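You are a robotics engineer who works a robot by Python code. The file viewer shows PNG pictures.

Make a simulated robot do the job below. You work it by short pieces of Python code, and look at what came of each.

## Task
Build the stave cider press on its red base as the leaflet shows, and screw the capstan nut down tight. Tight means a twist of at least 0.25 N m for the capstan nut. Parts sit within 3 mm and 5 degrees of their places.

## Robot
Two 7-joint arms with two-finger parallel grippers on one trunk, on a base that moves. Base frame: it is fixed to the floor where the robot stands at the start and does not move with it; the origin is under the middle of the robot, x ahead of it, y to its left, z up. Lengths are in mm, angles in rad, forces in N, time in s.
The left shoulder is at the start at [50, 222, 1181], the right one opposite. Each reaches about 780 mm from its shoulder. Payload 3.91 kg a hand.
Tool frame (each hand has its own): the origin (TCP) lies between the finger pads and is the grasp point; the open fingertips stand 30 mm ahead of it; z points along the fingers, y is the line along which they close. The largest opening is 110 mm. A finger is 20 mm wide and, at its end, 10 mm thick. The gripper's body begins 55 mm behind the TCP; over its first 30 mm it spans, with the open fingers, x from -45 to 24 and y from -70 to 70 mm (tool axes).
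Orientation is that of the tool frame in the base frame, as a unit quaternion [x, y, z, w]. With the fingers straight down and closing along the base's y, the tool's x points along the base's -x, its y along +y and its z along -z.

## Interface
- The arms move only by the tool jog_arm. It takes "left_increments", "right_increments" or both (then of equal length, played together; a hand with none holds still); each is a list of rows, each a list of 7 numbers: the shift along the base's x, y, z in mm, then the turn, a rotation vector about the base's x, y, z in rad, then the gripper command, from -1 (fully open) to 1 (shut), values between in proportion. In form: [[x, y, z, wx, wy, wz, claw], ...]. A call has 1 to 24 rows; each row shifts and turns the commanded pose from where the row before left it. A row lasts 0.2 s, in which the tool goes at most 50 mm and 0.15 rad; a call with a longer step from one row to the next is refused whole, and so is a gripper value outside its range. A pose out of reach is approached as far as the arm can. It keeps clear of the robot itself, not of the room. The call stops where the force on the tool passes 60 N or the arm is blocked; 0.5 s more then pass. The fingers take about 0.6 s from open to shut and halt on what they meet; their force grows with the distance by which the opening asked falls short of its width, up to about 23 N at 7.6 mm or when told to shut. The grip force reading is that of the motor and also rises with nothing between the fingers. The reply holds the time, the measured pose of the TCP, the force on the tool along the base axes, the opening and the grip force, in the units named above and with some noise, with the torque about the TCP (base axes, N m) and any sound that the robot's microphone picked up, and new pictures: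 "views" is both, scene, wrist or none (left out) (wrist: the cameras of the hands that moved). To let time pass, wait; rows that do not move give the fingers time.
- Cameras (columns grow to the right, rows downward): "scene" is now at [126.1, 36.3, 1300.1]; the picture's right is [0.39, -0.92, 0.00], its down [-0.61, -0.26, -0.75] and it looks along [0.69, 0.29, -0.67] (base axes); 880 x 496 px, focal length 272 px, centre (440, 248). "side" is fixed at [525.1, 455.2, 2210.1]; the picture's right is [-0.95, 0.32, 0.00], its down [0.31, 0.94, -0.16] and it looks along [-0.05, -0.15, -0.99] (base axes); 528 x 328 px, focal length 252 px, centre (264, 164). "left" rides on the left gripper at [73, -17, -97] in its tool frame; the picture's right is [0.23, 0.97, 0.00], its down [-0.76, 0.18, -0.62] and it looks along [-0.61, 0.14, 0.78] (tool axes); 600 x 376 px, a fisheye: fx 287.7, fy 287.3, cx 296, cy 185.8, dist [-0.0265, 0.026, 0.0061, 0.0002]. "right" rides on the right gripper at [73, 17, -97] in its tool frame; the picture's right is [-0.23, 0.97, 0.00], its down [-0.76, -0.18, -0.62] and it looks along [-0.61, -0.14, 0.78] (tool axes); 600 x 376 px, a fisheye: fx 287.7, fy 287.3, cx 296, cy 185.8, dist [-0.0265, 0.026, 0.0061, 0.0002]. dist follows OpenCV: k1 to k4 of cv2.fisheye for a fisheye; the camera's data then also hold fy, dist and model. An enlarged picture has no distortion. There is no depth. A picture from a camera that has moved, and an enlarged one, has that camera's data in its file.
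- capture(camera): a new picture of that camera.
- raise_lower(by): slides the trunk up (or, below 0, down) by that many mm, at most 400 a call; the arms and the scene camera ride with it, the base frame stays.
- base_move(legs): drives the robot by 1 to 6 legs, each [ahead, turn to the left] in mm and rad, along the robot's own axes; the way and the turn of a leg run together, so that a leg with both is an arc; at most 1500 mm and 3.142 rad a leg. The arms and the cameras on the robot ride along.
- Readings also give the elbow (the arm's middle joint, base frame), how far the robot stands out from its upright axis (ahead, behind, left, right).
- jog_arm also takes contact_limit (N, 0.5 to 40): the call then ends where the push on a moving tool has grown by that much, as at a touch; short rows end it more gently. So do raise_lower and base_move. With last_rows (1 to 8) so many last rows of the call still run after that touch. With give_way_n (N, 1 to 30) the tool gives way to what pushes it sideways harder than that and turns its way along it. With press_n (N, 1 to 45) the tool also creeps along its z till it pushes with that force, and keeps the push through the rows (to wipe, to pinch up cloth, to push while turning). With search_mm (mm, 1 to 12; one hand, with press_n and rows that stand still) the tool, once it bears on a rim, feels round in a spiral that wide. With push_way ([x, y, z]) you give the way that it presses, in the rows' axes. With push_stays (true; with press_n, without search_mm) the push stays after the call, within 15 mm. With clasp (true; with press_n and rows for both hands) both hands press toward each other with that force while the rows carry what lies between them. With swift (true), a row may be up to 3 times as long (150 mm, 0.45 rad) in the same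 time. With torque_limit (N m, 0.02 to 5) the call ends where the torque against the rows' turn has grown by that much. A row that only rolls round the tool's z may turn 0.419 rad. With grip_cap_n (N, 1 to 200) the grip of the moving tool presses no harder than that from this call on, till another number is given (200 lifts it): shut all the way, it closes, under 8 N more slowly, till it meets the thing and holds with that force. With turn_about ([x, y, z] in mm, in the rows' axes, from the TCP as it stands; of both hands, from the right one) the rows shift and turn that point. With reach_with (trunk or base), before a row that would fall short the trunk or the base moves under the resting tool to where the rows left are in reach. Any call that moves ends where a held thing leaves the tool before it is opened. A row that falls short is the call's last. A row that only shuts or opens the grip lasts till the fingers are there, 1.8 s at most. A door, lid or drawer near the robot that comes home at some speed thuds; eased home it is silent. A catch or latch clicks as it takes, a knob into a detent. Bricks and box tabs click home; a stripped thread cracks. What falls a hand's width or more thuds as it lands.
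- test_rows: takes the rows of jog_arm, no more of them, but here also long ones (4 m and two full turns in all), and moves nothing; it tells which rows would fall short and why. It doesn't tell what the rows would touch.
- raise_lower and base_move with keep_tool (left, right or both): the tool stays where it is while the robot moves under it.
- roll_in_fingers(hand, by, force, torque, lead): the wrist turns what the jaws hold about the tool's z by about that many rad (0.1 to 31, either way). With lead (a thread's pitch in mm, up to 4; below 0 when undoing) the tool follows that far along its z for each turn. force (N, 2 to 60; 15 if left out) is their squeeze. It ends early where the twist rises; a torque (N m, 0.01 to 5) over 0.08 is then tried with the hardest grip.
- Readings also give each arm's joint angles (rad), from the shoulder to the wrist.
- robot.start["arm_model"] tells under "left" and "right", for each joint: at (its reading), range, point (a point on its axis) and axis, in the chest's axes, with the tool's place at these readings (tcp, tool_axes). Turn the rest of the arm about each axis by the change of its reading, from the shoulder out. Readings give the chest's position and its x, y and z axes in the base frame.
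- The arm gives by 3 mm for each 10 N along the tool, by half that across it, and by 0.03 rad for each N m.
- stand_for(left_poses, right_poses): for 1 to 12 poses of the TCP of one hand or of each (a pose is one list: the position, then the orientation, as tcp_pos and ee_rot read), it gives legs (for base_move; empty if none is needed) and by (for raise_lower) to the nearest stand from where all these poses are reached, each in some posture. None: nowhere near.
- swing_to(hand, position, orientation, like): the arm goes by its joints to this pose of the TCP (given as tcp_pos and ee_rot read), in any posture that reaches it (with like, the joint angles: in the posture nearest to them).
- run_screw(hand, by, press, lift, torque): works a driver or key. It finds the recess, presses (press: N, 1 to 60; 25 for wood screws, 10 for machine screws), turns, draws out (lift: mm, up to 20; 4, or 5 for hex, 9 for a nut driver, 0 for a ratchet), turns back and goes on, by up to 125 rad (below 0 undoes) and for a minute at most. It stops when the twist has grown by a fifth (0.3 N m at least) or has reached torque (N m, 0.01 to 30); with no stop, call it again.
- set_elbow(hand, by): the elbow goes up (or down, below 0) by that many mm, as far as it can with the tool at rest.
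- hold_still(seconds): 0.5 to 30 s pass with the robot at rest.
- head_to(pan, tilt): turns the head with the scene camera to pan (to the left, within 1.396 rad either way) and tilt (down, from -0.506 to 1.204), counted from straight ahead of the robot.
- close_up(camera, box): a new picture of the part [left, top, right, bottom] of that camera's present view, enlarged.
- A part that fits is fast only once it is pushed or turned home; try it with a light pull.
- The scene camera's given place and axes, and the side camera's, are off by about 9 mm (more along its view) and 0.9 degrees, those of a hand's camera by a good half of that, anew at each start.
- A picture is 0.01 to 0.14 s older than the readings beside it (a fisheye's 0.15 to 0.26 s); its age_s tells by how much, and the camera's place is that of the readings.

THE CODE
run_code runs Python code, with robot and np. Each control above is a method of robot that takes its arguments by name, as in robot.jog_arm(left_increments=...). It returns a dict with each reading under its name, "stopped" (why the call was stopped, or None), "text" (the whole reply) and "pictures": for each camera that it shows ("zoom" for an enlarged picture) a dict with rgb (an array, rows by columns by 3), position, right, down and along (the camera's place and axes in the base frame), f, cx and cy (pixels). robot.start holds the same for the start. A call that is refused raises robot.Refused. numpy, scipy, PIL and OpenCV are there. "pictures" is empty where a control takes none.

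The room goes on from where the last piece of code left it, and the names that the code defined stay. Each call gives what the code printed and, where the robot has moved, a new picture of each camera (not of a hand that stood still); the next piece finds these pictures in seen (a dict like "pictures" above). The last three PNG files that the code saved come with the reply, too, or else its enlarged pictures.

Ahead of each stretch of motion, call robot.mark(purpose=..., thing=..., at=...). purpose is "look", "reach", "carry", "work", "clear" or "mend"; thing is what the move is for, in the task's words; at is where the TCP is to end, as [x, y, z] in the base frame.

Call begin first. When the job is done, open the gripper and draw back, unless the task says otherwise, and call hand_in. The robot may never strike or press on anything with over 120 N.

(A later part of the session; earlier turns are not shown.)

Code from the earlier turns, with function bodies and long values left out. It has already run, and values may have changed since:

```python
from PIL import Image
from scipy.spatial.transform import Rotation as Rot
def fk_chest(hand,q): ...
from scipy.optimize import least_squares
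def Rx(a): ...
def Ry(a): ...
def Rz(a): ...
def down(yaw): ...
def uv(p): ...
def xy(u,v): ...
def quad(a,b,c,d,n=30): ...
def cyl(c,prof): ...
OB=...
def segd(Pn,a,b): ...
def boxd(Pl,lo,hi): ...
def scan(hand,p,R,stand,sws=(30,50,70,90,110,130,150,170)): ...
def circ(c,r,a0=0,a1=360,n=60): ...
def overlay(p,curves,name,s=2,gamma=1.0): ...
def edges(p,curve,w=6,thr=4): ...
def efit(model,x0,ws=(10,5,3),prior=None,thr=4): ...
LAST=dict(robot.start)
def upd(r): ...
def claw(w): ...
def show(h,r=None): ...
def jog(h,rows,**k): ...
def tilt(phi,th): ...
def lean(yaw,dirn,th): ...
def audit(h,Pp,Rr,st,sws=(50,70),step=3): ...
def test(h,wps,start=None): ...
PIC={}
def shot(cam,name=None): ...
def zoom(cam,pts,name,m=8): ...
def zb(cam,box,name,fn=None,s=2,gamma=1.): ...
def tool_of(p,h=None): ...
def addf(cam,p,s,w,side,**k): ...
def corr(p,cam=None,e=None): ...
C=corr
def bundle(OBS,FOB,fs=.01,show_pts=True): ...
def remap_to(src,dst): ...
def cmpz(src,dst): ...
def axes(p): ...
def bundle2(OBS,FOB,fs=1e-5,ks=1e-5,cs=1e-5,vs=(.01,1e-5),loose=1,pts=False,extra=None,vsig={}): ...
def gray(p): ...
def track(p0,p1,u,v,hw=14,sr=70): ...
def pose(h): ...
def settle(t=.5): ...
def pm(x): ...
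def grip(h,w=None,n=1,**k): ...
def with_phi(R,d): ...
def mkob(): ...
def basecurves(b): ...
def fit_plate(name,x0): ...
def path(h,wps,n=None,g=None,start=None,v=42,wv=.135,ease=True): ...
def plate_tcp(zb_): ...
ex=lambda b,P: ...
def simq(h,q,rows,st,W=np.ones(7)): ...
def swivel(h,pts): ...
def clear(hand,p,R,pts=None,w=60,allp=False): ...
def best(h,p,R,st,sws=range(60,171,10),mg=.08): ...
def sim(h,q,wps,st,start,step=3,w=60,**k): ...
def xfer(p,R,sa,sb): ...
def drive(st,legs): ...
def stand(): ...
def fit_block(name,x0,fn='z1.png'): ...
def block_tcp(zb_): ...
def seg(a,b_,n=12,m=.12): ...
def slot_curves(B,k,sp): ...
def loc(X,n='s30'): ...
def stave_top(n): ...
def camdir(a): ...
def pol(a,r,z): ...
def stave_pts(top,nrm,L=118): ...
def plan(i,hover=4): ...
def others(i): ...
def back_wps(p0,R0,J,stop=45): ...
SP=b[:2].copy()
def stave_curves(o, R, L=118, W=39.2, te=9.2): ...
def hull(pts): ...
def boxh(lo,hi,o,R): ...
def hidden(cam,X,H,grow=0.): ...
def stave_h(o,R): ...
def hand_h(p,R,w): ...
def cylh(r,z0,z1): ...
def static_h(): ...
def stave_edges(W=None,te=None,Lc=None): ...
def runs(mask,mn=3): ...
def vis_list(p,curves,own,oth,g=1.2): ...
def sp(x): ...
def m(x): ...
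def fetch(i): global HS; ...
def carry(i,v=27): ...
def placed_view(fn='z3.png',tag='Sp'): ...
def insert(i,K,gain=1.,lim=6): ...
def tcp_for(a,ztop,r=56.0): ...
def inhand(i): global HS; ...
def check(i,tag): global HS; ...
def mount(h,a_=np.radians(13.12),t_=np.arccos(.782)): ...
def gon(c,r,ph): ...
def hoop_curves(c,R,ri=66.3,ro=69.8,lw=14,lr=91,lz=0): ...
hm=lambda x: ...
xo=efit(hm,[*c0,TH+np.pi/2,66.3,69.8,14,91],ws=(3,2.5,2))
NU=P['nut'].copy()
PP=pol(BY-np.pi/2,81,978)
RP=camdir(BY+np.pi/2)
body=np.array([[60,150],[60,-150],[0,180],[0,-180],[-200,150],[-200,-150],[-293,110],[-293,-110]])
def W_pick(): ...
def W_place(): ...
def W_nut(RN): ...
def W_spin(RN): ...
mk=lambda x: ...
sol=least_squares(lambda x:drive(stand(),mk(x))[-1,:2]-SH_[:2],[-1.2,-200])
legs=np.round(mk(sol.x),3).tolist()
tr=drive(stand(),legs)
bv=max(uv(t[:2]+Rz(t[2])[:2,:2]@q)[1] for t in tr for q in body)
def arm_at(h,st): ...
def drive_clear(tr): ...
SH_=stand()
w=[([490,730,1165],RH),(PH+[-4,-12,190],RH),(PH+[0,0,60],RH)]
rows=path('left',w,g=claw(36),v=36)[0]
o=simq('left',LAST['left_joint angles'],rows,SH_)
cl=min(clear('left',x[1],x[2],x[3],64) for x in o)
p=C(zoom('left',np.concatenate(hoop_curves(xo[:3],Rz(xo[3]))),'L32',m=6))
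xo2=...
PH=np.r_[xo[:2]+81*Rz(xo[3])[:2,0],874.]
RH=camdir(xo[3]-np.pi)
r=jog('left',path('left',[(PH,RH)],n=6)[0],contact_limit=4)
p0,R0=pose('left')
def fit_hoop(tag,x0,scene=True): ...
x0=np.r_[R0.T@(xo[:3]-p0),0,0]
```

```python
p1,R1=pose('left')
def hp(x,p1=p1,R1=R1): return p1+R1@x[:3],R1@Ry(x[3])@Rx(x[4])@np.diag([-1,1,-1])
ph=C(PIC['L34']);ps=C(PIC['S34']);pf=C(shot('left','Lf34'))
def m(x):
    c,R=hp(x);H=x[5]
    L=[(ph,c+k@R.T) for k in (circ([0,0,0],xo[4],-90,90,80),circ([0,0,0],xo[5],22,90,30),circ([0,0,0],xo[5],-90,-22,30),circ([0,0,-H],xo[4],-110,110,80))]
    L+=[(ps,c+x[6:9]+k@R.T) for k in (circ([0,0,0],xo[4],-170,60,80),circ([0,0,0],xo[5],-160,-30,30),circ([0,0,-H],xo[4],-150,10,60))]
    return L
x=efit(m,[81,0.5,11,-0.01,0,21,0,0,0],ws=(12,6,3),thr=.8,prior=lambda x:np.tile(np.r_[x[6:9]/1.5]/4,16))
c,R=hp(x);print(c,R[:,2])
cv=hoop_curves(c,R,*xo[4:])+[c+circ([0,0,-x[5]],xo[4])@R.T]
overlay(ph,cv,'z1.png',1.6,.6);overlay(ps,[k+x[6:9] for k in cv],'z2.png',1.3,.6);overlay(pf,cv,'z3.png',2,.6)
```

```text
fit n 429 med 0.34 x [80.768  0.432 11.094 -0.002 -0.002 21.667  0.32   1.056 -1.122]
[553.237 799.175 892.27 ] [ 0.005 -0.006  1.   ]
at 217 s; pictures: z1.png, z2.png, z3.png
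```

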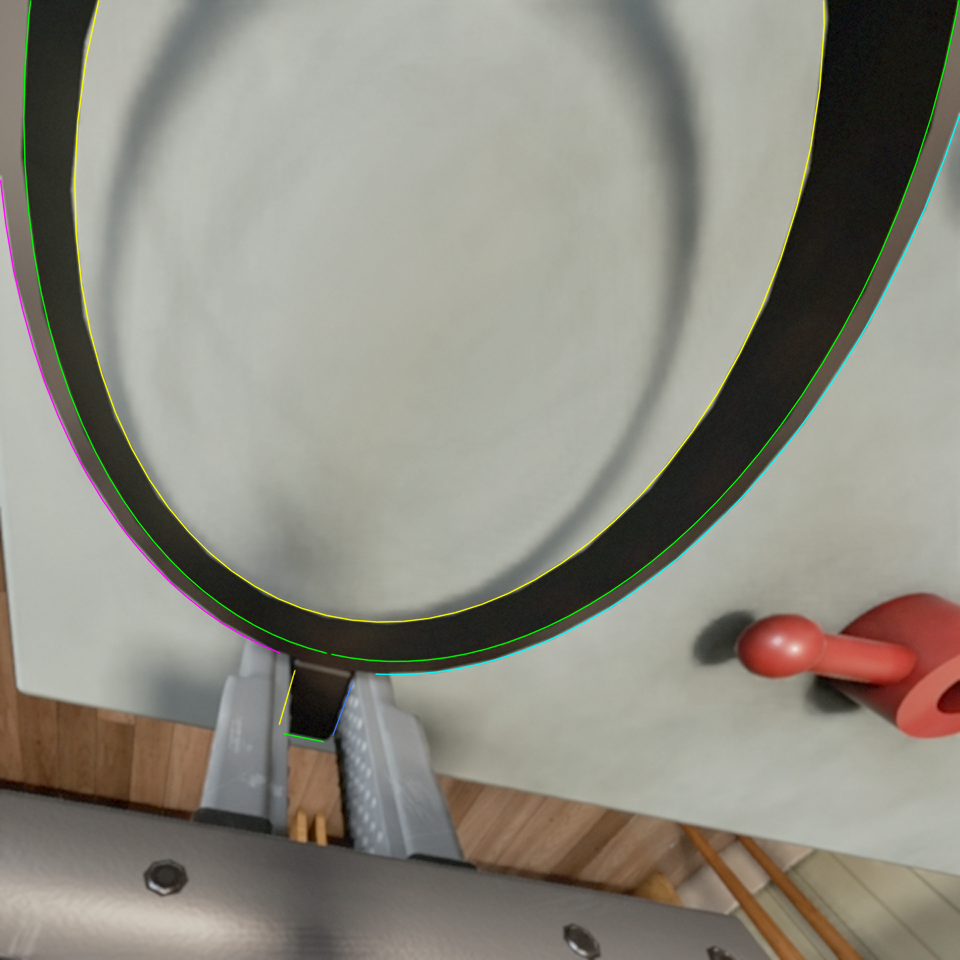

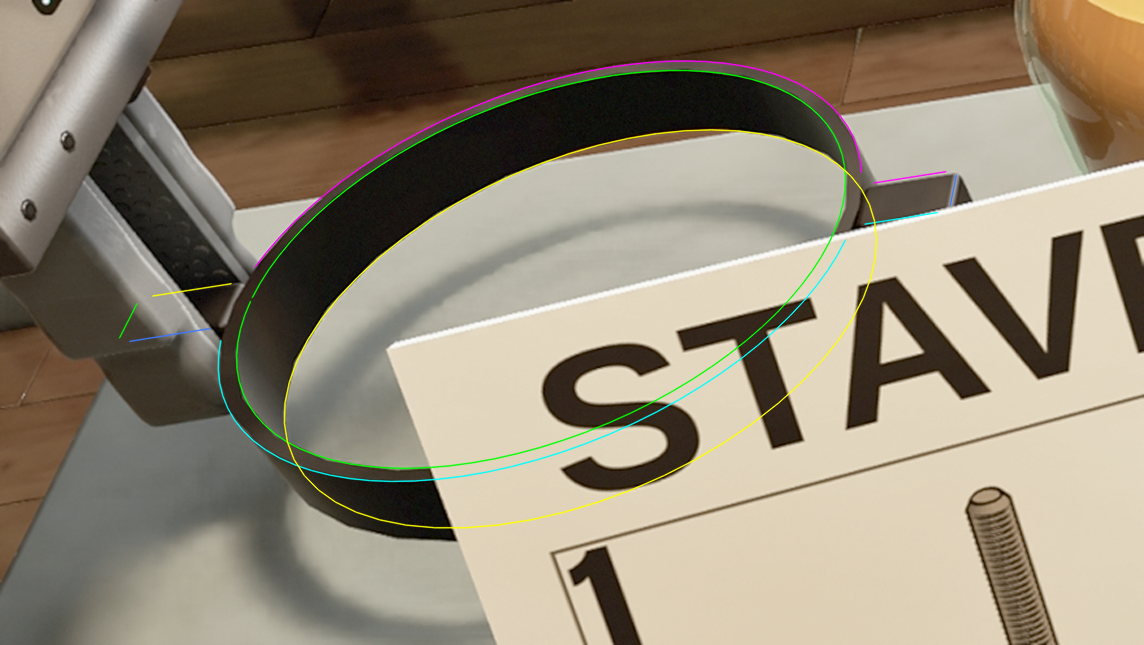

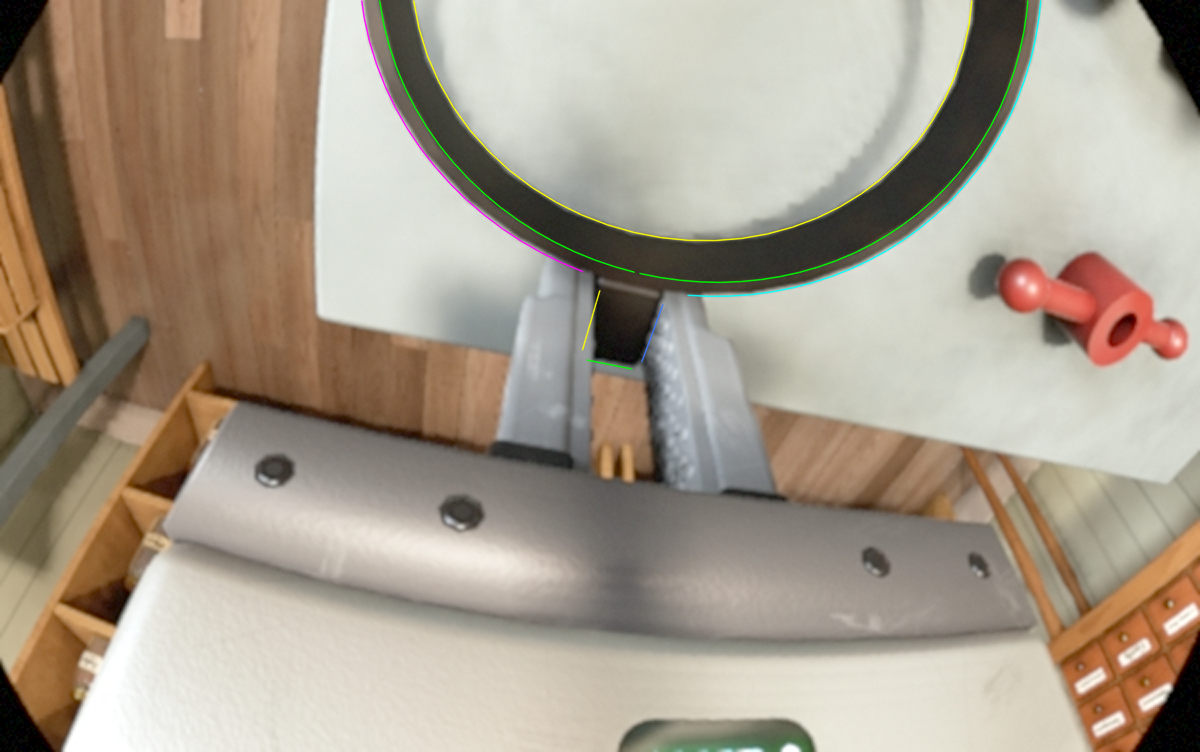

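```python
XH=x[:6].copy()
from scipy.spatial import cKDTree
def hoop_pts(p,R,x=None,droop=0):
    x=XH if x is None else x
    c=p+R@x[:3];Rh=R@Ry(x[3])@Rx(x[4])@np.diag([-1,1,-1])
    top=np.concatenate(hoop_curves(c,Rh,*xo[4:]));return np.r_[top,top-22*Rh[:,2]]
TR={n:cKDTree(v) for n,v in OB.items()}
print(list(OB.keys()))
def hclear(p,R):
    hpts=hoop_pts(p,R);return min((round(t.query(hpts)[0].min()),n) for n,t in TR.items())
print(LAST.keys())
q0=LAST['left_joint angles'] if 'left_joint angles' in LAST else None
print(q0)
W1=[(PH+[-25,-15,190],RH),([470,760,1150],Rz(.2)@RH),([470,600,1185],Rz(.45)@RH)]
rows,Pp,Rr=path('left',W1,v=26)
for p,R in zip(Pp,Rr): print(p.round(),hclear(p,R))
```

```text
['leaf', 'leaf2', 'bottle', 'lock']
dict_keys(['stopped', 'text', 't', 'left_tcp_pos', 'left_ee_rot', 'left_contact_force', 'left_ft_torque', 'left_gripper_width', 'left_finger_force', 'left_joint angles', 'left_elbow', 'right_tcp_pos', 'right_ee_rot', 'right_contact_force', 'right_ft_torque', 'right_gripper_width', 'right_finger_force', 'right_joint angles', 'right_elbow', 'trunk travel left (down, up)', 'robot x, y, heading', 'stands out', 'chest position', 'chest axes', 'head pan, tilt', 'pictures', 'arm_model', "left joints allow a turn about the tool's z of", 'left_mean force', 'right_mean force', 'stopped in row 5 (left hand)', 'stopped in row 14 (left hand)', 'stopped in row 6 (left hand)', 'stopped in row 13 (left hand)', "right joints allow a turn about the tool's z of", 'stopped in row 3 (right hand)', 'stopped in row 13 (right hand)'])
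[1.426, 1.203, -1.953, 0.937, -1.295, 1.129, -1.417]
[525. 875. 904.] (40, 'bottle')
[524. 875. 910.] (41, 'bottle')
[522. 874. 924.] (41, 'bottle')
[519. 874. 947.] (41, 'bottle')
[516. 872. 974.] (42, 'bottle')
[ 511.  870. 1000.] (42, 'bottle')
[ 507.  866. 1024.] (51, 'bottle')
[ 503.  863. 1046.] (61, 'bottle')
[ 498.  858. 1067.] (71, 'bottle')
[ 492.  848. 1086.] (68, 'bottle')
[ 485.  831. 1106.] (64, 'bottle')
[ 478.  809. 1123.] (65, 'bottle')
[ 472.  785. 1138.] (71, 'bottle')
[ 470.  762. 1149.] (79, 'bottle')
[ 470.  740. 1157.] (83, 'bottle')
[ 470.  717. 1165.] (89, 'bottle')
[ 470.  693. 1172.] (93, 'leaf')
[ 470.  668. 1178.] (87, 'leaf')
[ 470.  641. 1182.] (81, 'leaf')
[ 470.  620. 1184.] (76, 'leaf')
[ 470.  606. 1185.] (72, 'leaf')
[ 470.  600. 1185.] (71, 'leaf')
at 217 s; pictures: none, as the robot has not moved
```

```python
st=stand()
for dh in np.linspace(0,-0.72-st[2],7):
    p,R=xfer([470,600,1185],Rz(.45)@RH,st,(st[0],st[1],st[2]+dh,st[3]));print(round(dh,2),p.round(),hclear(p,R))
robot.mark(purpose='carry',thing='hoop',at=[float(v) for v in PP])
r=jog('left',rows,views='none')
print(stand())
```

```text
0.0 [ 470.  600. 1185.] (71, 'leaf')
-0.1 [ 496.  556. 1185.] (66, 'leaf')
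-0.2 [ 517.  509. 1185.] (59, 'leaf')
-0.31 [ 533.  460. 1185.] (50, 'leaf')
-0.41 [ 544.  410. 1185.] (47, 'leaf')
-0.51 [ 550.  359. 1185.] (47, 'leaf')
-0.61 [ 550.  308. 1185.] (47, 'leaf')
left t 221.6 stop None p [ 468.841  600.589 1183.98 ] z [-0.    -0.001 -1.   ] yaw 2.3844 F [0.2, -0.7, -2.7] T [0.15, 0.13, 0.0] w 16.0 gf 22.9
    q [2.033, 1.173, -1.665, 1.887, -1.29, 1.829, 0.089] elbow [269.2, 796.7, 1294.6] chest [50.0, 327.3, 1235.5]
     {"left joints allow a turn about the tool's z of": [2.967, -2.967]}
(50.0, 327.3, -0.10559928528913085, 1235.5)
at 222 s; pictures: scene, left, side
```

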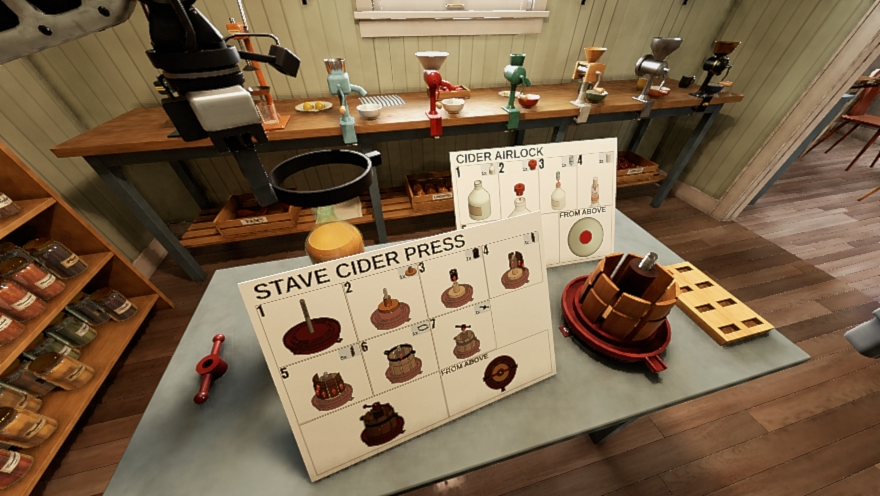

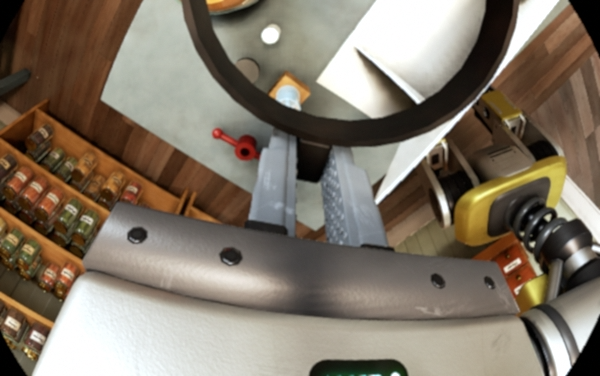

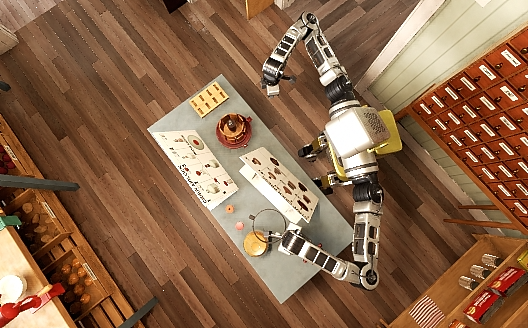

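```python
def fit_hoop2(tag,x0,scene=True,ws=(8,5,3)):
    p1,R1=pose('left')
    def hp(x): return p1+R1@x[:3],R1@Ry(x[3])@Rx(x[4])@np.diag([-1,1,-1])
    pts=np.concatenate(hoop_curves(*hp(x0)));ph=C(zoom('left',pts,'L'+tag,m=6));ps=C(zoom('scene',np.r_[pts,pts-[0,0,40]],'S'+tag,m=6))
    def m(x):
        c,R=hp(x);H=21.8
        L=[(ph,c+k@R.T) for k in (circ([0,0,0],xo[4],-90,90,80),circ([0,0,0],xo[5],22,90,30),circ([0,0,0],xo[5],-90,-22,30),circ([0,0,-H],xo[4],-110,110,80))]
        return L
    x=efit(m,x0[:5],ws=ws,thr=.8)
    c,R=hp(x);print(c,R[:,2])
    cv=hoop_curves(c,R,*xo[4:])+[c+circ([0,0,-21.8],xo[4])@R.T]
    overlay(ph,cv,'z1.png',1.6,.6);overlay(ps,cv,'z2.png',1.3,.6);return x
x35=fit_hoop2('35',XH)
```

```text
fit n 217 med 1.41 x [78.543  3.822  8.331  0.06   0.066]
[ 523.297  543.854 1175.691] [-0.088 -0.006  0.996]
at 222 s; pictures: z1.png, z2.png
```

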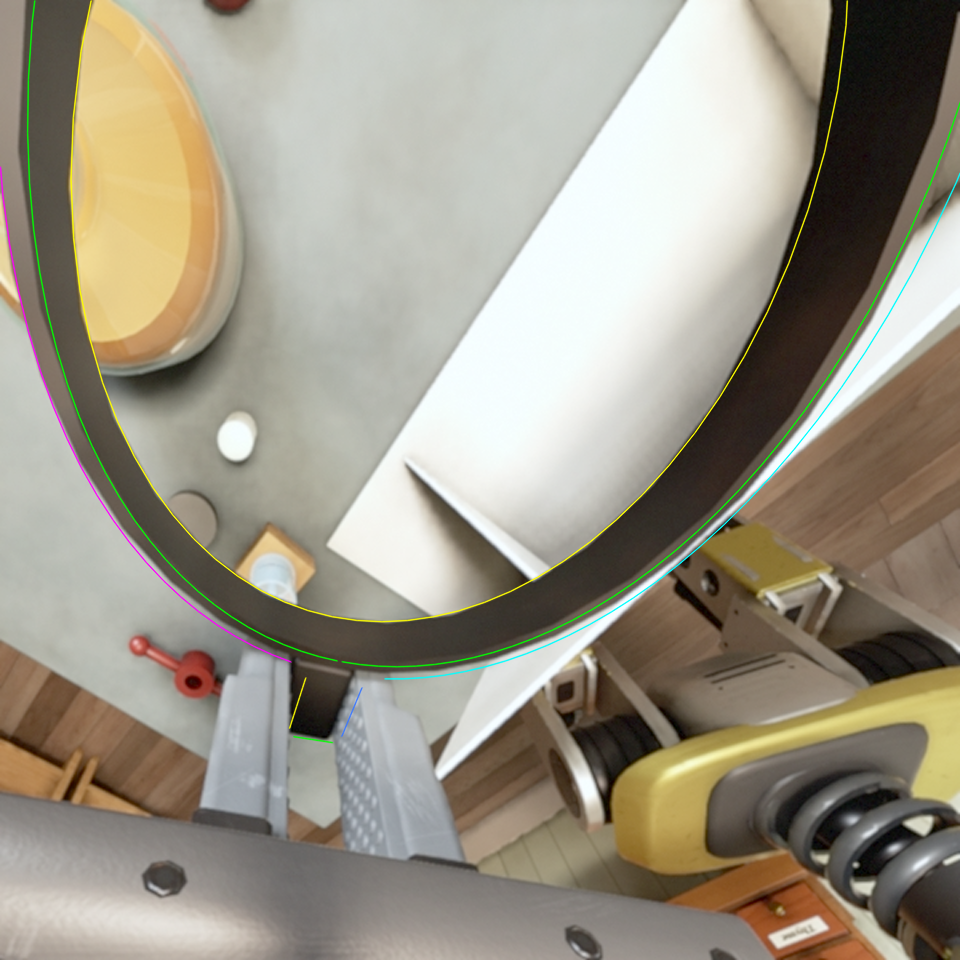

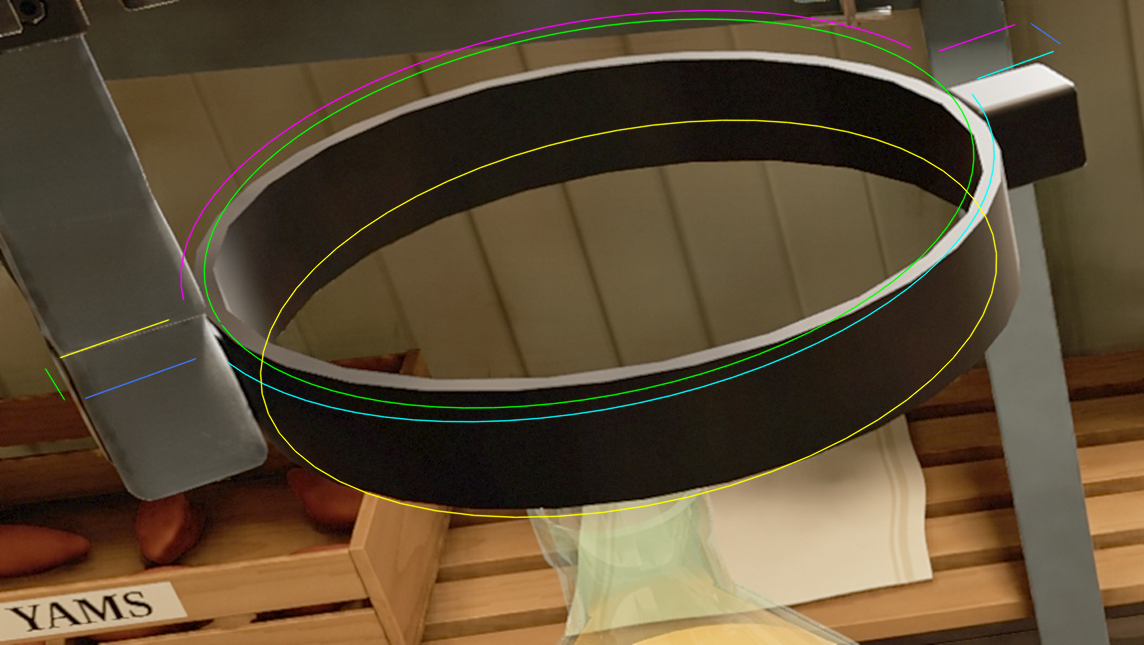

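```python
def show_hoop(tag,x,off=np.zeros(3)):
    p1,R1=tool_of(PIC['L'+tag],'left') if False else pose('left')
    c=p1+R1@x[:3];R=R1@Ry(x[3])@Rx(x[4])@np.diag([-1,1,-1])
    cv=hoop_curves(c,R,*xo[4:])+[c+circ([0,0,-21.8],xo[4])@R.T]
    overlay(C(PIC['L'+tag]),cv,'z1.png',1.6,.6);overlay(C(PIC['S'+tag]),[k+off for k in cv],'z2.png',1.3,.6);print(c,R[:,2])
show_hoop('35',XH)
a=PIC['L34']['rgb'];b_=PIC['L35']['rgb'];print(a.shape,b_.shape)
Image.fromarray(np.dstack([a[...,1],b_[...,1],b_[...,1]])).resize((960,960)).save('z3.png')
```

```text
[ 527.242  544.787 1172.926] [0.003 0.001 1.   ]
(600, 600, 3) (600, 600, 3)
at 222 s; pictures: z1.png, z2.png, z3.png
```

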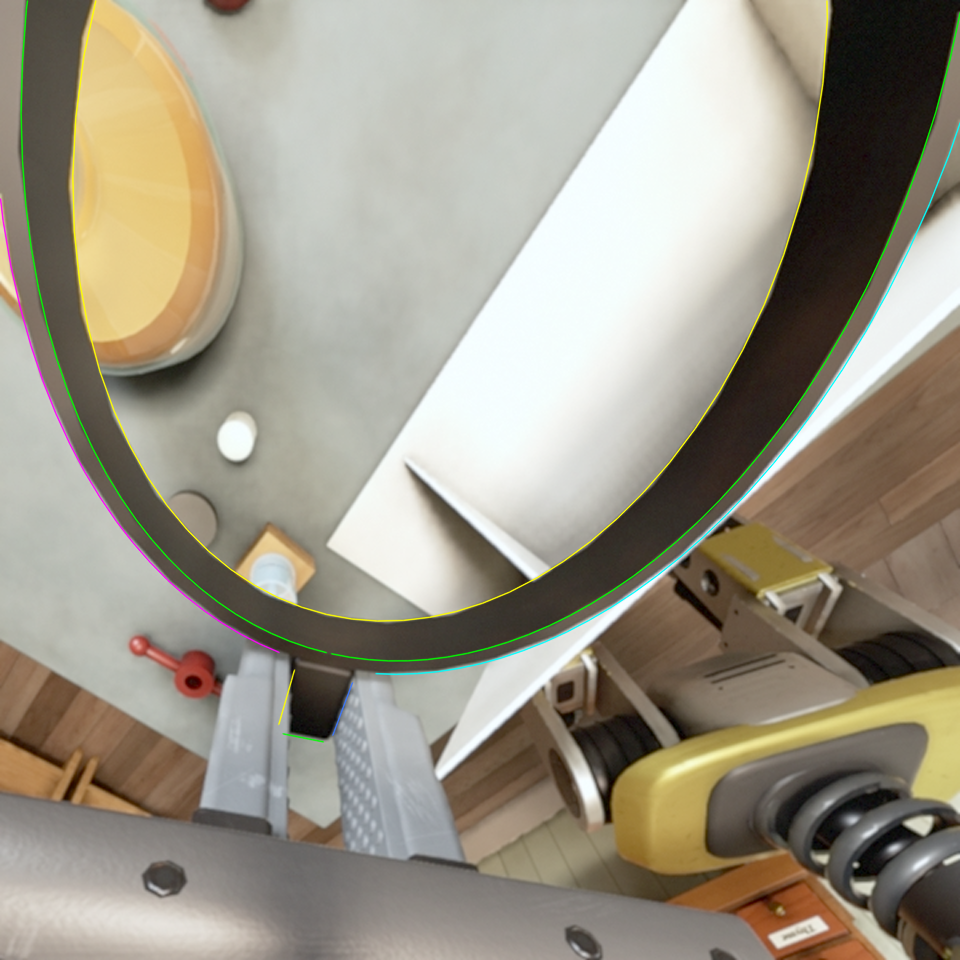

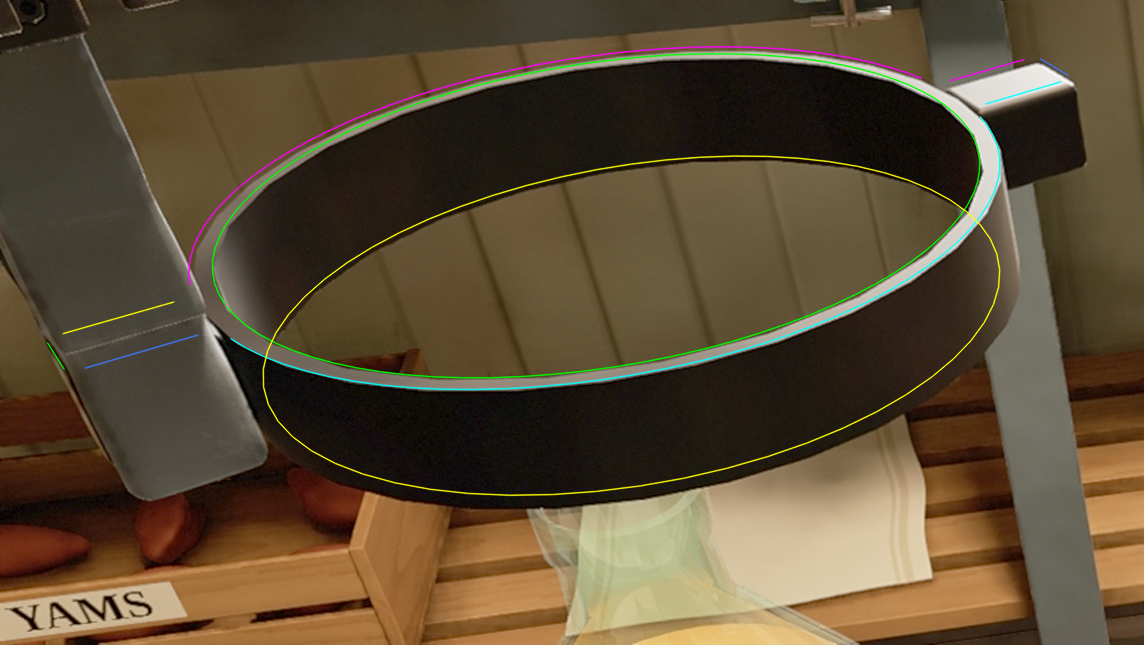

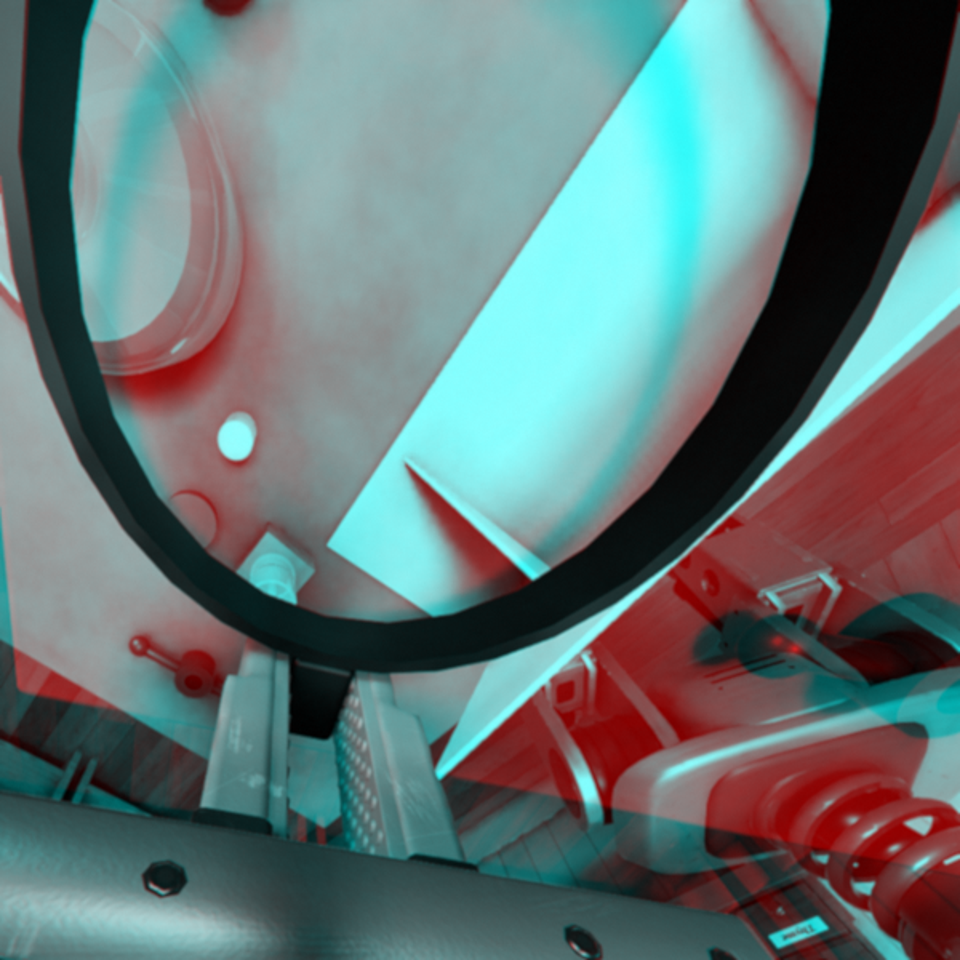

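```python
r=upd(robot.base_move(legs=[[0,round(-0.72-stand()[2],3)]]));print(r['stopped'],stand());show('left',r)
W2=[(PP+[0,30,190],RP),(PP+[0,0,110],RP)]
st=stand();p0=pose('left')
sim('left',LAST['left_joint angles'],W2+[(PP,RP)],st,p0,step=2,w=16,v=26)
rows,Pp,Rr=path('left',W2+[(PP,RP)],v=26)
for p,R in zip(Pp,Rr): print(p.round(),hclear(p,R))
```

```text
None (49.0, 327.2, -0.7168262770675641, 1235.1)
left t 223.7 stop None p [ 550.881  310.807 1183.494] z [-0.001 -0.005 -1.   ] yaw 1.7708 F [-1.1, -0.3, -3.1] T [0.23, 0.05, -0.03] w 16.0 gf 22.8
    q [2.033, 1.175, -1.663, 1.887, -1.293, 1.827, 0.087] elbow [498.0, 584.3, 1293.9] chest [49.0, 327.2, 1235.1]
   0 [ 548.  303. 1182.] [ 2.03  1.15 -1.66  1.88 -1.29  1.82  0.1 ] sw 87 ez 1295 (47, 'leaf', 'fing') err 0.0
   2 [ 541.  259. 1182.] [ 2.01  1.01 -1.67  1.81 -1.28  1.77  0.2 ] sw 90 ez 1307 (47, 'leaf', 'fing') err 0.0
   4 [ 532.  201. 1179.] [ 1.97  0.83 -1.68  1.69 -1.28  1.73  0.3 ] sw 94 ez 1318 (45, 'leaf', 'fing') err 0.0
   6 [ 526.  156. 1174.] [ 1.95  0.68 -1.68  1.57 -1.28  1.69  0.36] sw 97 ez 1322 (61, 'leaf', 'fing') err 0.0
   8 [ 524.  125. 1166.] [ 1.92  0.58 -1.69  1.47 -1.29  1.67  0.4 ] sw 98 ez 1321 (83, 'leaf', 'fing') err 0.0
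   10 [ 524.  102. 1120.] [ 1.84  0.52 -1.73  1.43 -1.34  1.58  0.4 ] sw 99 ez 1302 (90, 'leaf', 'fing') err 0.0
   12 [ 524.   97. 1066.] [ 1.75  0.51 -1.77  1.44 -1.4   1.48  0.41] sw 101 ez 1278 (65, 'leaf', 'back') err 0.0
   14 [ 524.   97. 1016.] [ 1.66  0.51 -1.81  1.43 -1.46  1.39  0.42] sw 101 ez 1255 (50, 'leaf', 'back') err 0.0
   16 [524.  97. 982.] [ 1.61  0.49 -1.84  1.42 -1.5   1.33  0.42] sw 102 ez 1239 (45, 'leaf', 'back') err 0.0
   17 [524.  97. 977.] [ 1.6   0.49 -1.84  1.41 -1.51  1.32  0.42] sw 102 ez 1237 (45, 'leaf', 'back') err 0.0
 rows 18 min clear (45, 'leaf', 'back') leaf-arm 54 margin j6 0.19 err 0.0 sw 102
[ 551.  311. 1183.] (46, 'leaf')
[ 550.  304. 1183.] (46, 'leaf')
[ 547.  286. 1183.] (46, 'leaf')
[ 543.  260. 1183.] (45, 'leaf')
[ 538.  229. 1182.] (44, 'leaf')
[ 533.  201. 1180.] (50, 'leaf')
[ 530.  177. 1178.] (60, 'leaf')
[ 527.  156. 1175.] (73, 'leaf')
[ 526.  139. 1171.] (86, 'leaf')
[ 525.  125. 1167.] (96, 'leaf')
[ 525.  112. 1150.] (100, 'leaf')
[ 525.  102. 1122.] (100, 'leaf')
[ 525.   97. 1092.] (96, 'leaf')
[ 525.   97. 1068.] (90, 'leaf')
[ 525.   97. 1043.] (86, 'leaf')
[ 525.   97. 1017.] (83, 'leaf')
[525.  97. 996.] (81, 'leaf')
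[525.  97. 983.] (81, 'leaf')
[525.  97. 978.] (81, 'leaf')
at 224 s; pictures: scene, right, left, side
```

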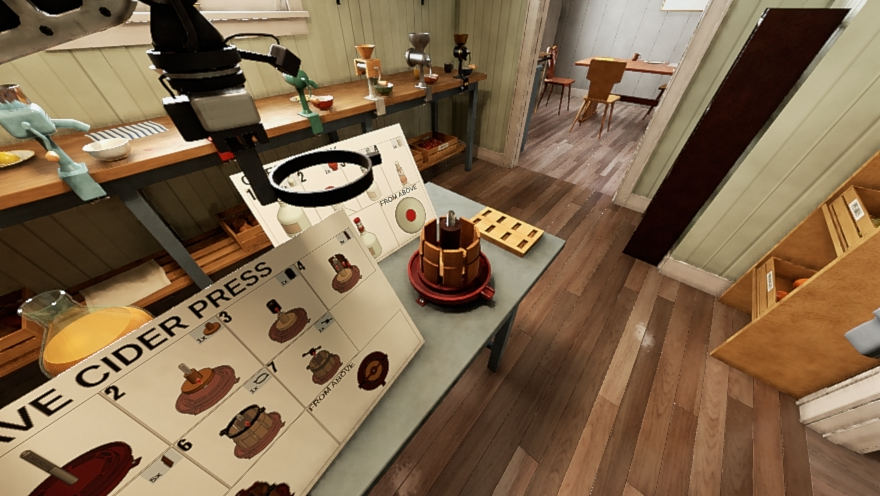

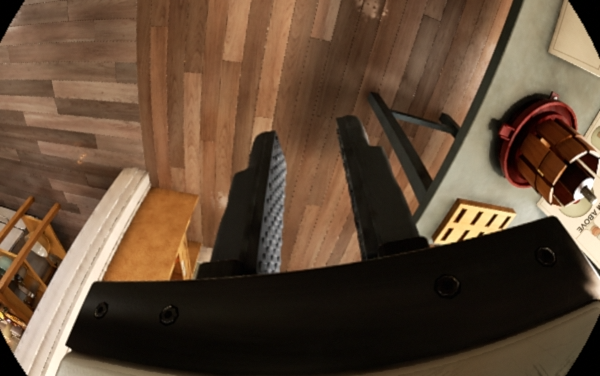

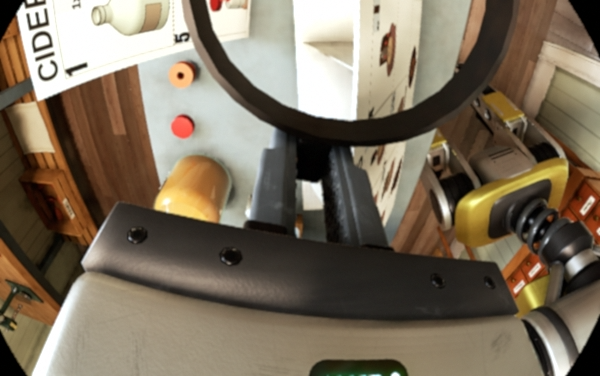

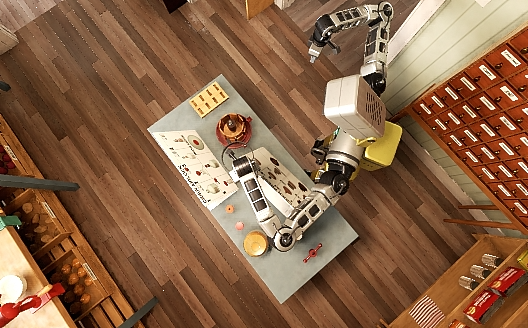

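```python
def press_curves(sp=None):
    sp=SP if sp is None else sp
    c=lambda r,z:circ([sp[0],sp[1],z],r)
    return [c(5.4,1038),c(23,1009),c(61.5,984.4),c(75.8,886),c(68,946)]
cv=press_curves();p=C(zoom('scene',np.concatenate(cv+[circ([*SP[:2],850],115)]),'S36',m=4));overlay(p,cv,'z1.png',1.5,.6)
p=C(zoom('right',np.concatenate(cv+[circ([*SP[:2],850],115)]),'R36',m=4));overlay(p,cv,'z2.png',1.5,.6)
p=robot.close_up(camera='scene',box=[200,320,420,480])['pictures']['zoom'];Image.fromarray(p['rgb']).resize((p['rgb'].shape[1]*2,p['rgb'].shape[0]*2)).save('z3.png')
```

```text
at 224 s; pictures: z1.png, z2.png, z3.png
```

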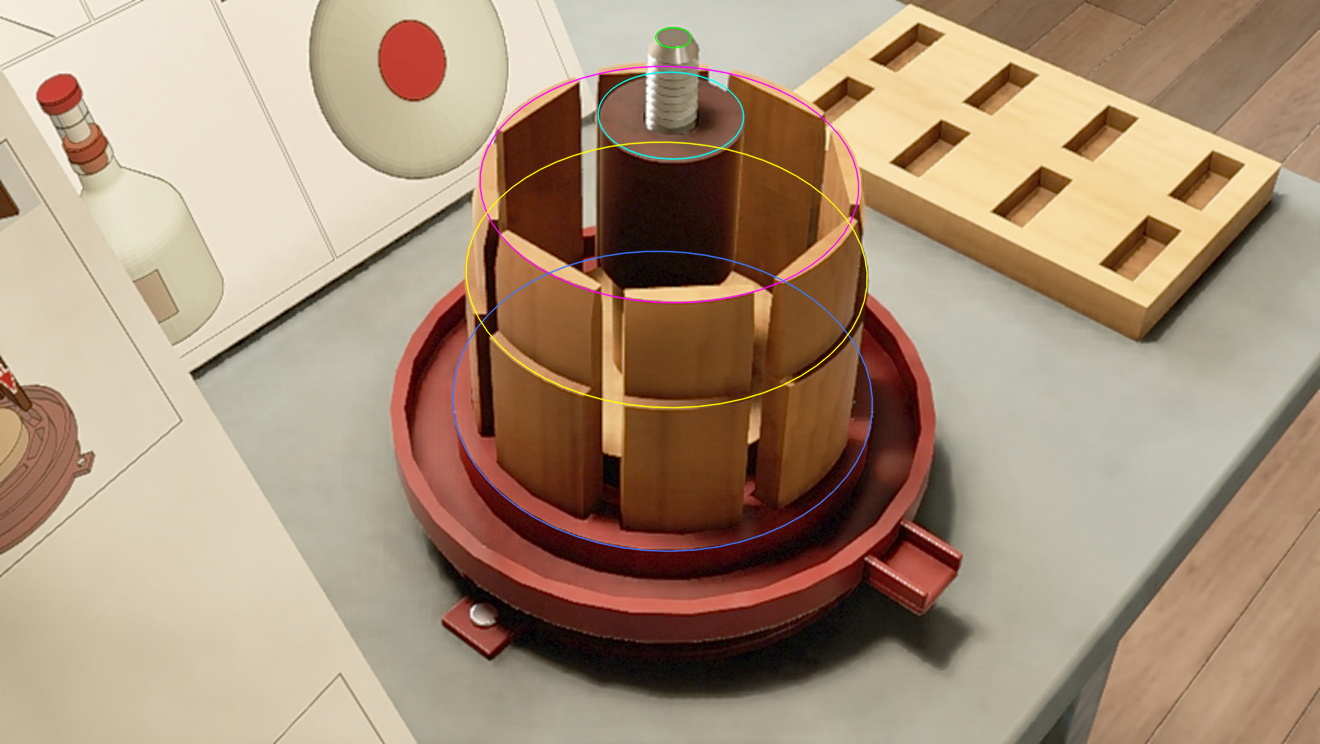

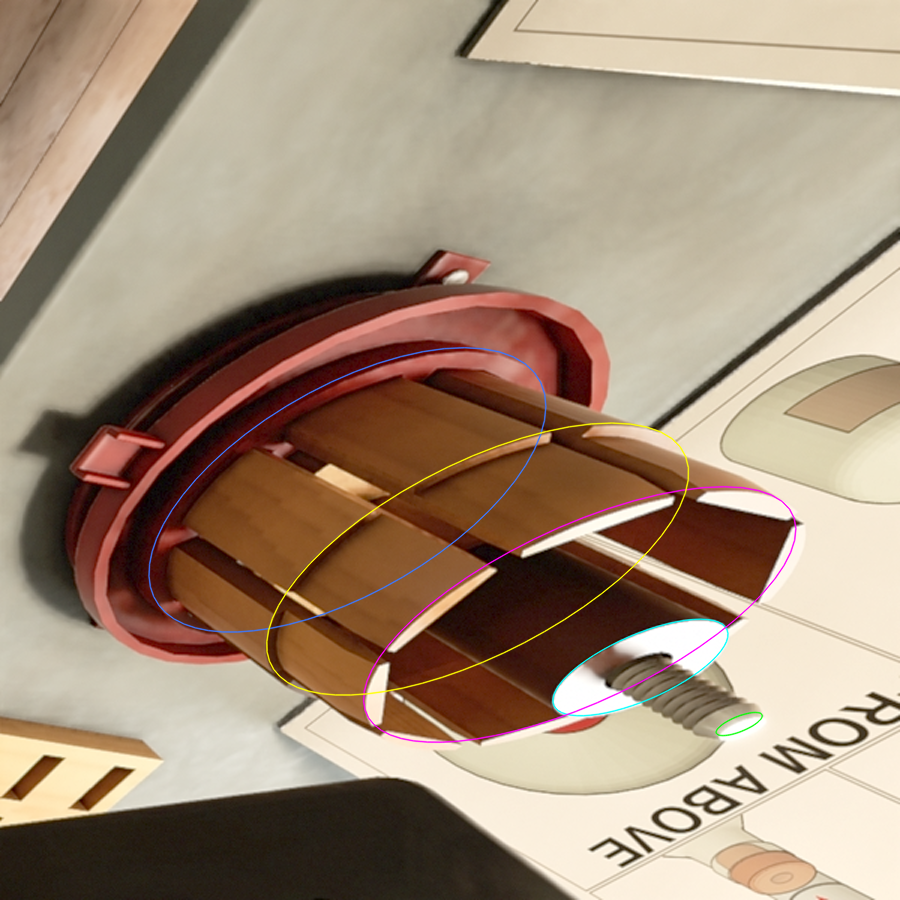

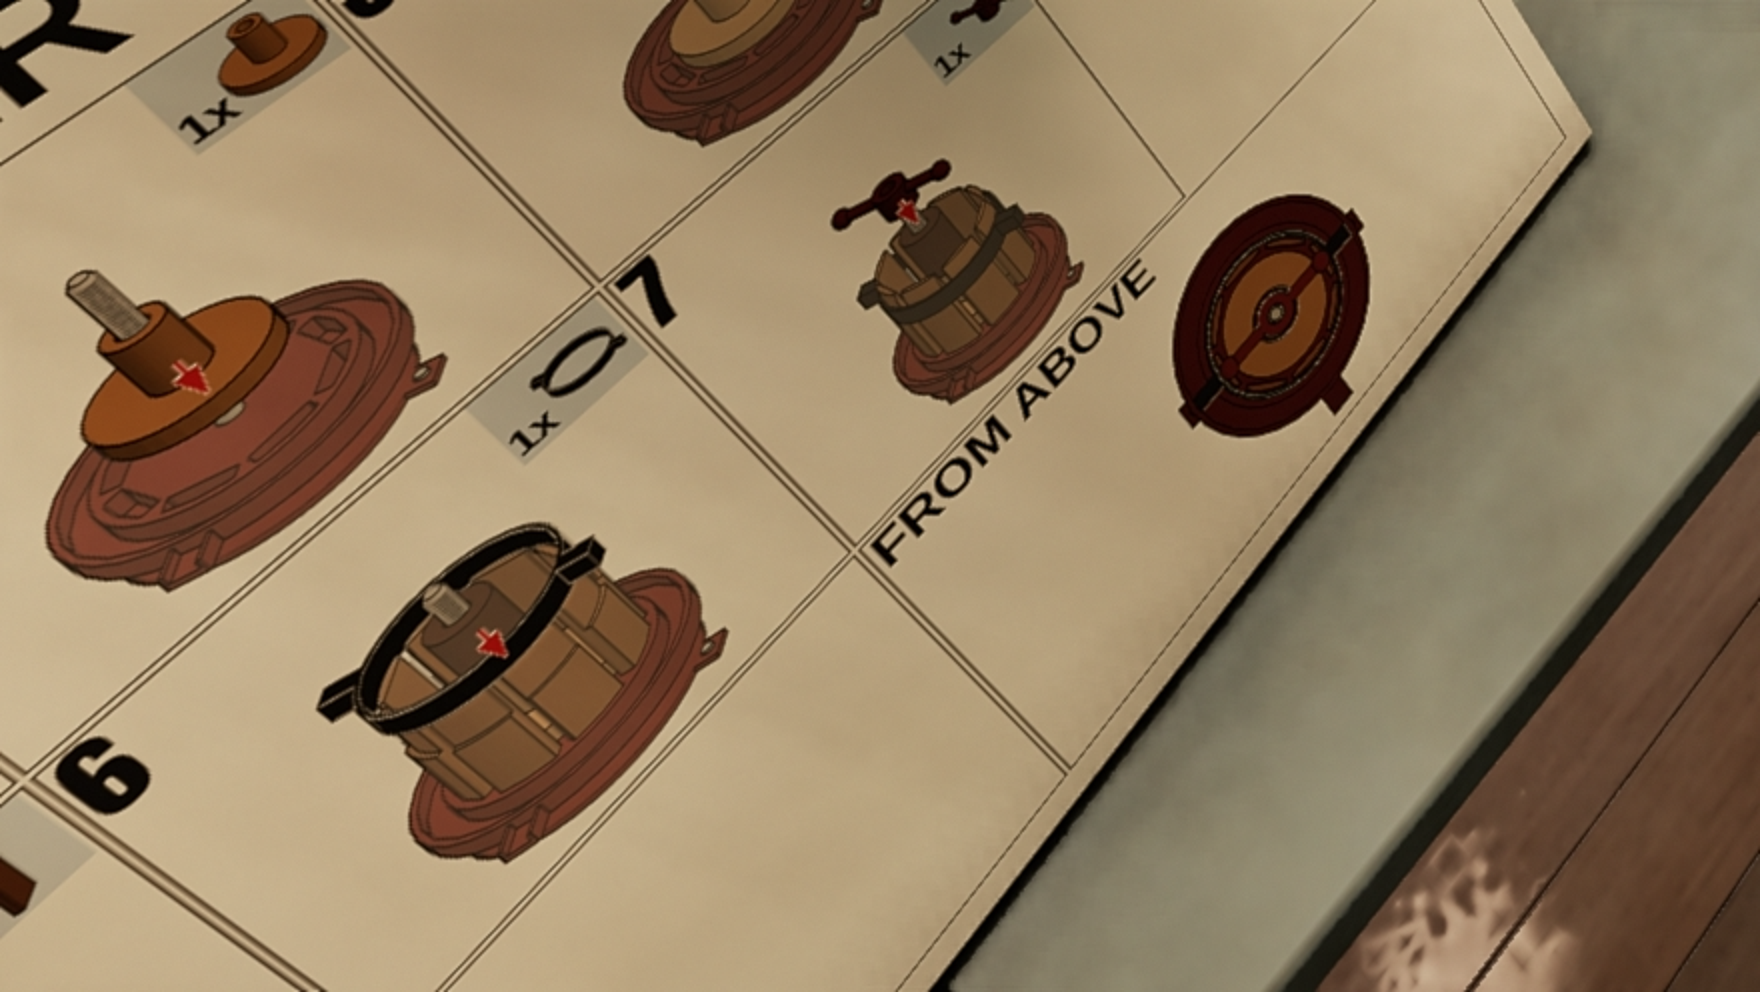

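```python
PP=np.array([SP[0],SP[1],946+21.8])-RP@XH[:3];print(PP)
W2=[(PP+[0,30,190],RP),(PP+[0,0,120],RP),(PP+[0,0,47],RP)]
rows,Pp,Rr=path('left',W2,v=26)
robot.mark(purpose='carry',thing='hoop',at=[float(v) for v in PP])
r=jog('left',rows,views='none');settle(.5)
p1,R1=pose('left');print(p1,Rot.from_matrix(R1@RP.T).as_rotvec())
c=p1+R1@XH[:3];R=R1@Ry(XH[3])@Rx(XH[4])@np.diag([-1,1,-1])
hc=hoop_curves(c,R,*xo[4:])+[c+circ([0,0,-21.8],xo[4])@R.T];print(c,R[:,2])
cv=press_curves()[:3]+hc
for cam,nm,fn in(('scene','S37','z1.png'),('right','R37','z2.png'),('left','L37','z3.png')):
    p=C(zoom(cam,np.concatenate(cv+[circ([*SP[:2],940],70)]),nm,m=4));overlay(p,cv,fn,1.6,.6)
```

```text
[525.917  97.107 978.894]
left t 227.4 stop None p [ 524.426   95.989 1024.572] z [ 0.002  0.001 -1.   ] yaw 1.9262 F [-0.6, -0.1, -2.3] T [0.21, 0.1, 0.0] w 16.0 gf 23.3
    q [1.663, 0.51, -1.78, 1.436, -1.47, 1.421, 0.412] elbow [520.1, 381.4, 1253.9] chest [48.8, 326.9, 1234.7]
     {"left joints allow a turn about the tool's z of": [3.316, -2.618]}
  mean F [0.59, -0.27, -2.57] [0.15, -0.18, 0.34]
[ 524.5     95.964 1024.967] [ 0.001 -0.002 -0.006]
[ 552.236   20.106 1013.878] [ 0.001 -0.002  1.   ]
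at 228 s; pictures: scene, left, side, z1.png, z2.png, z3.png
```

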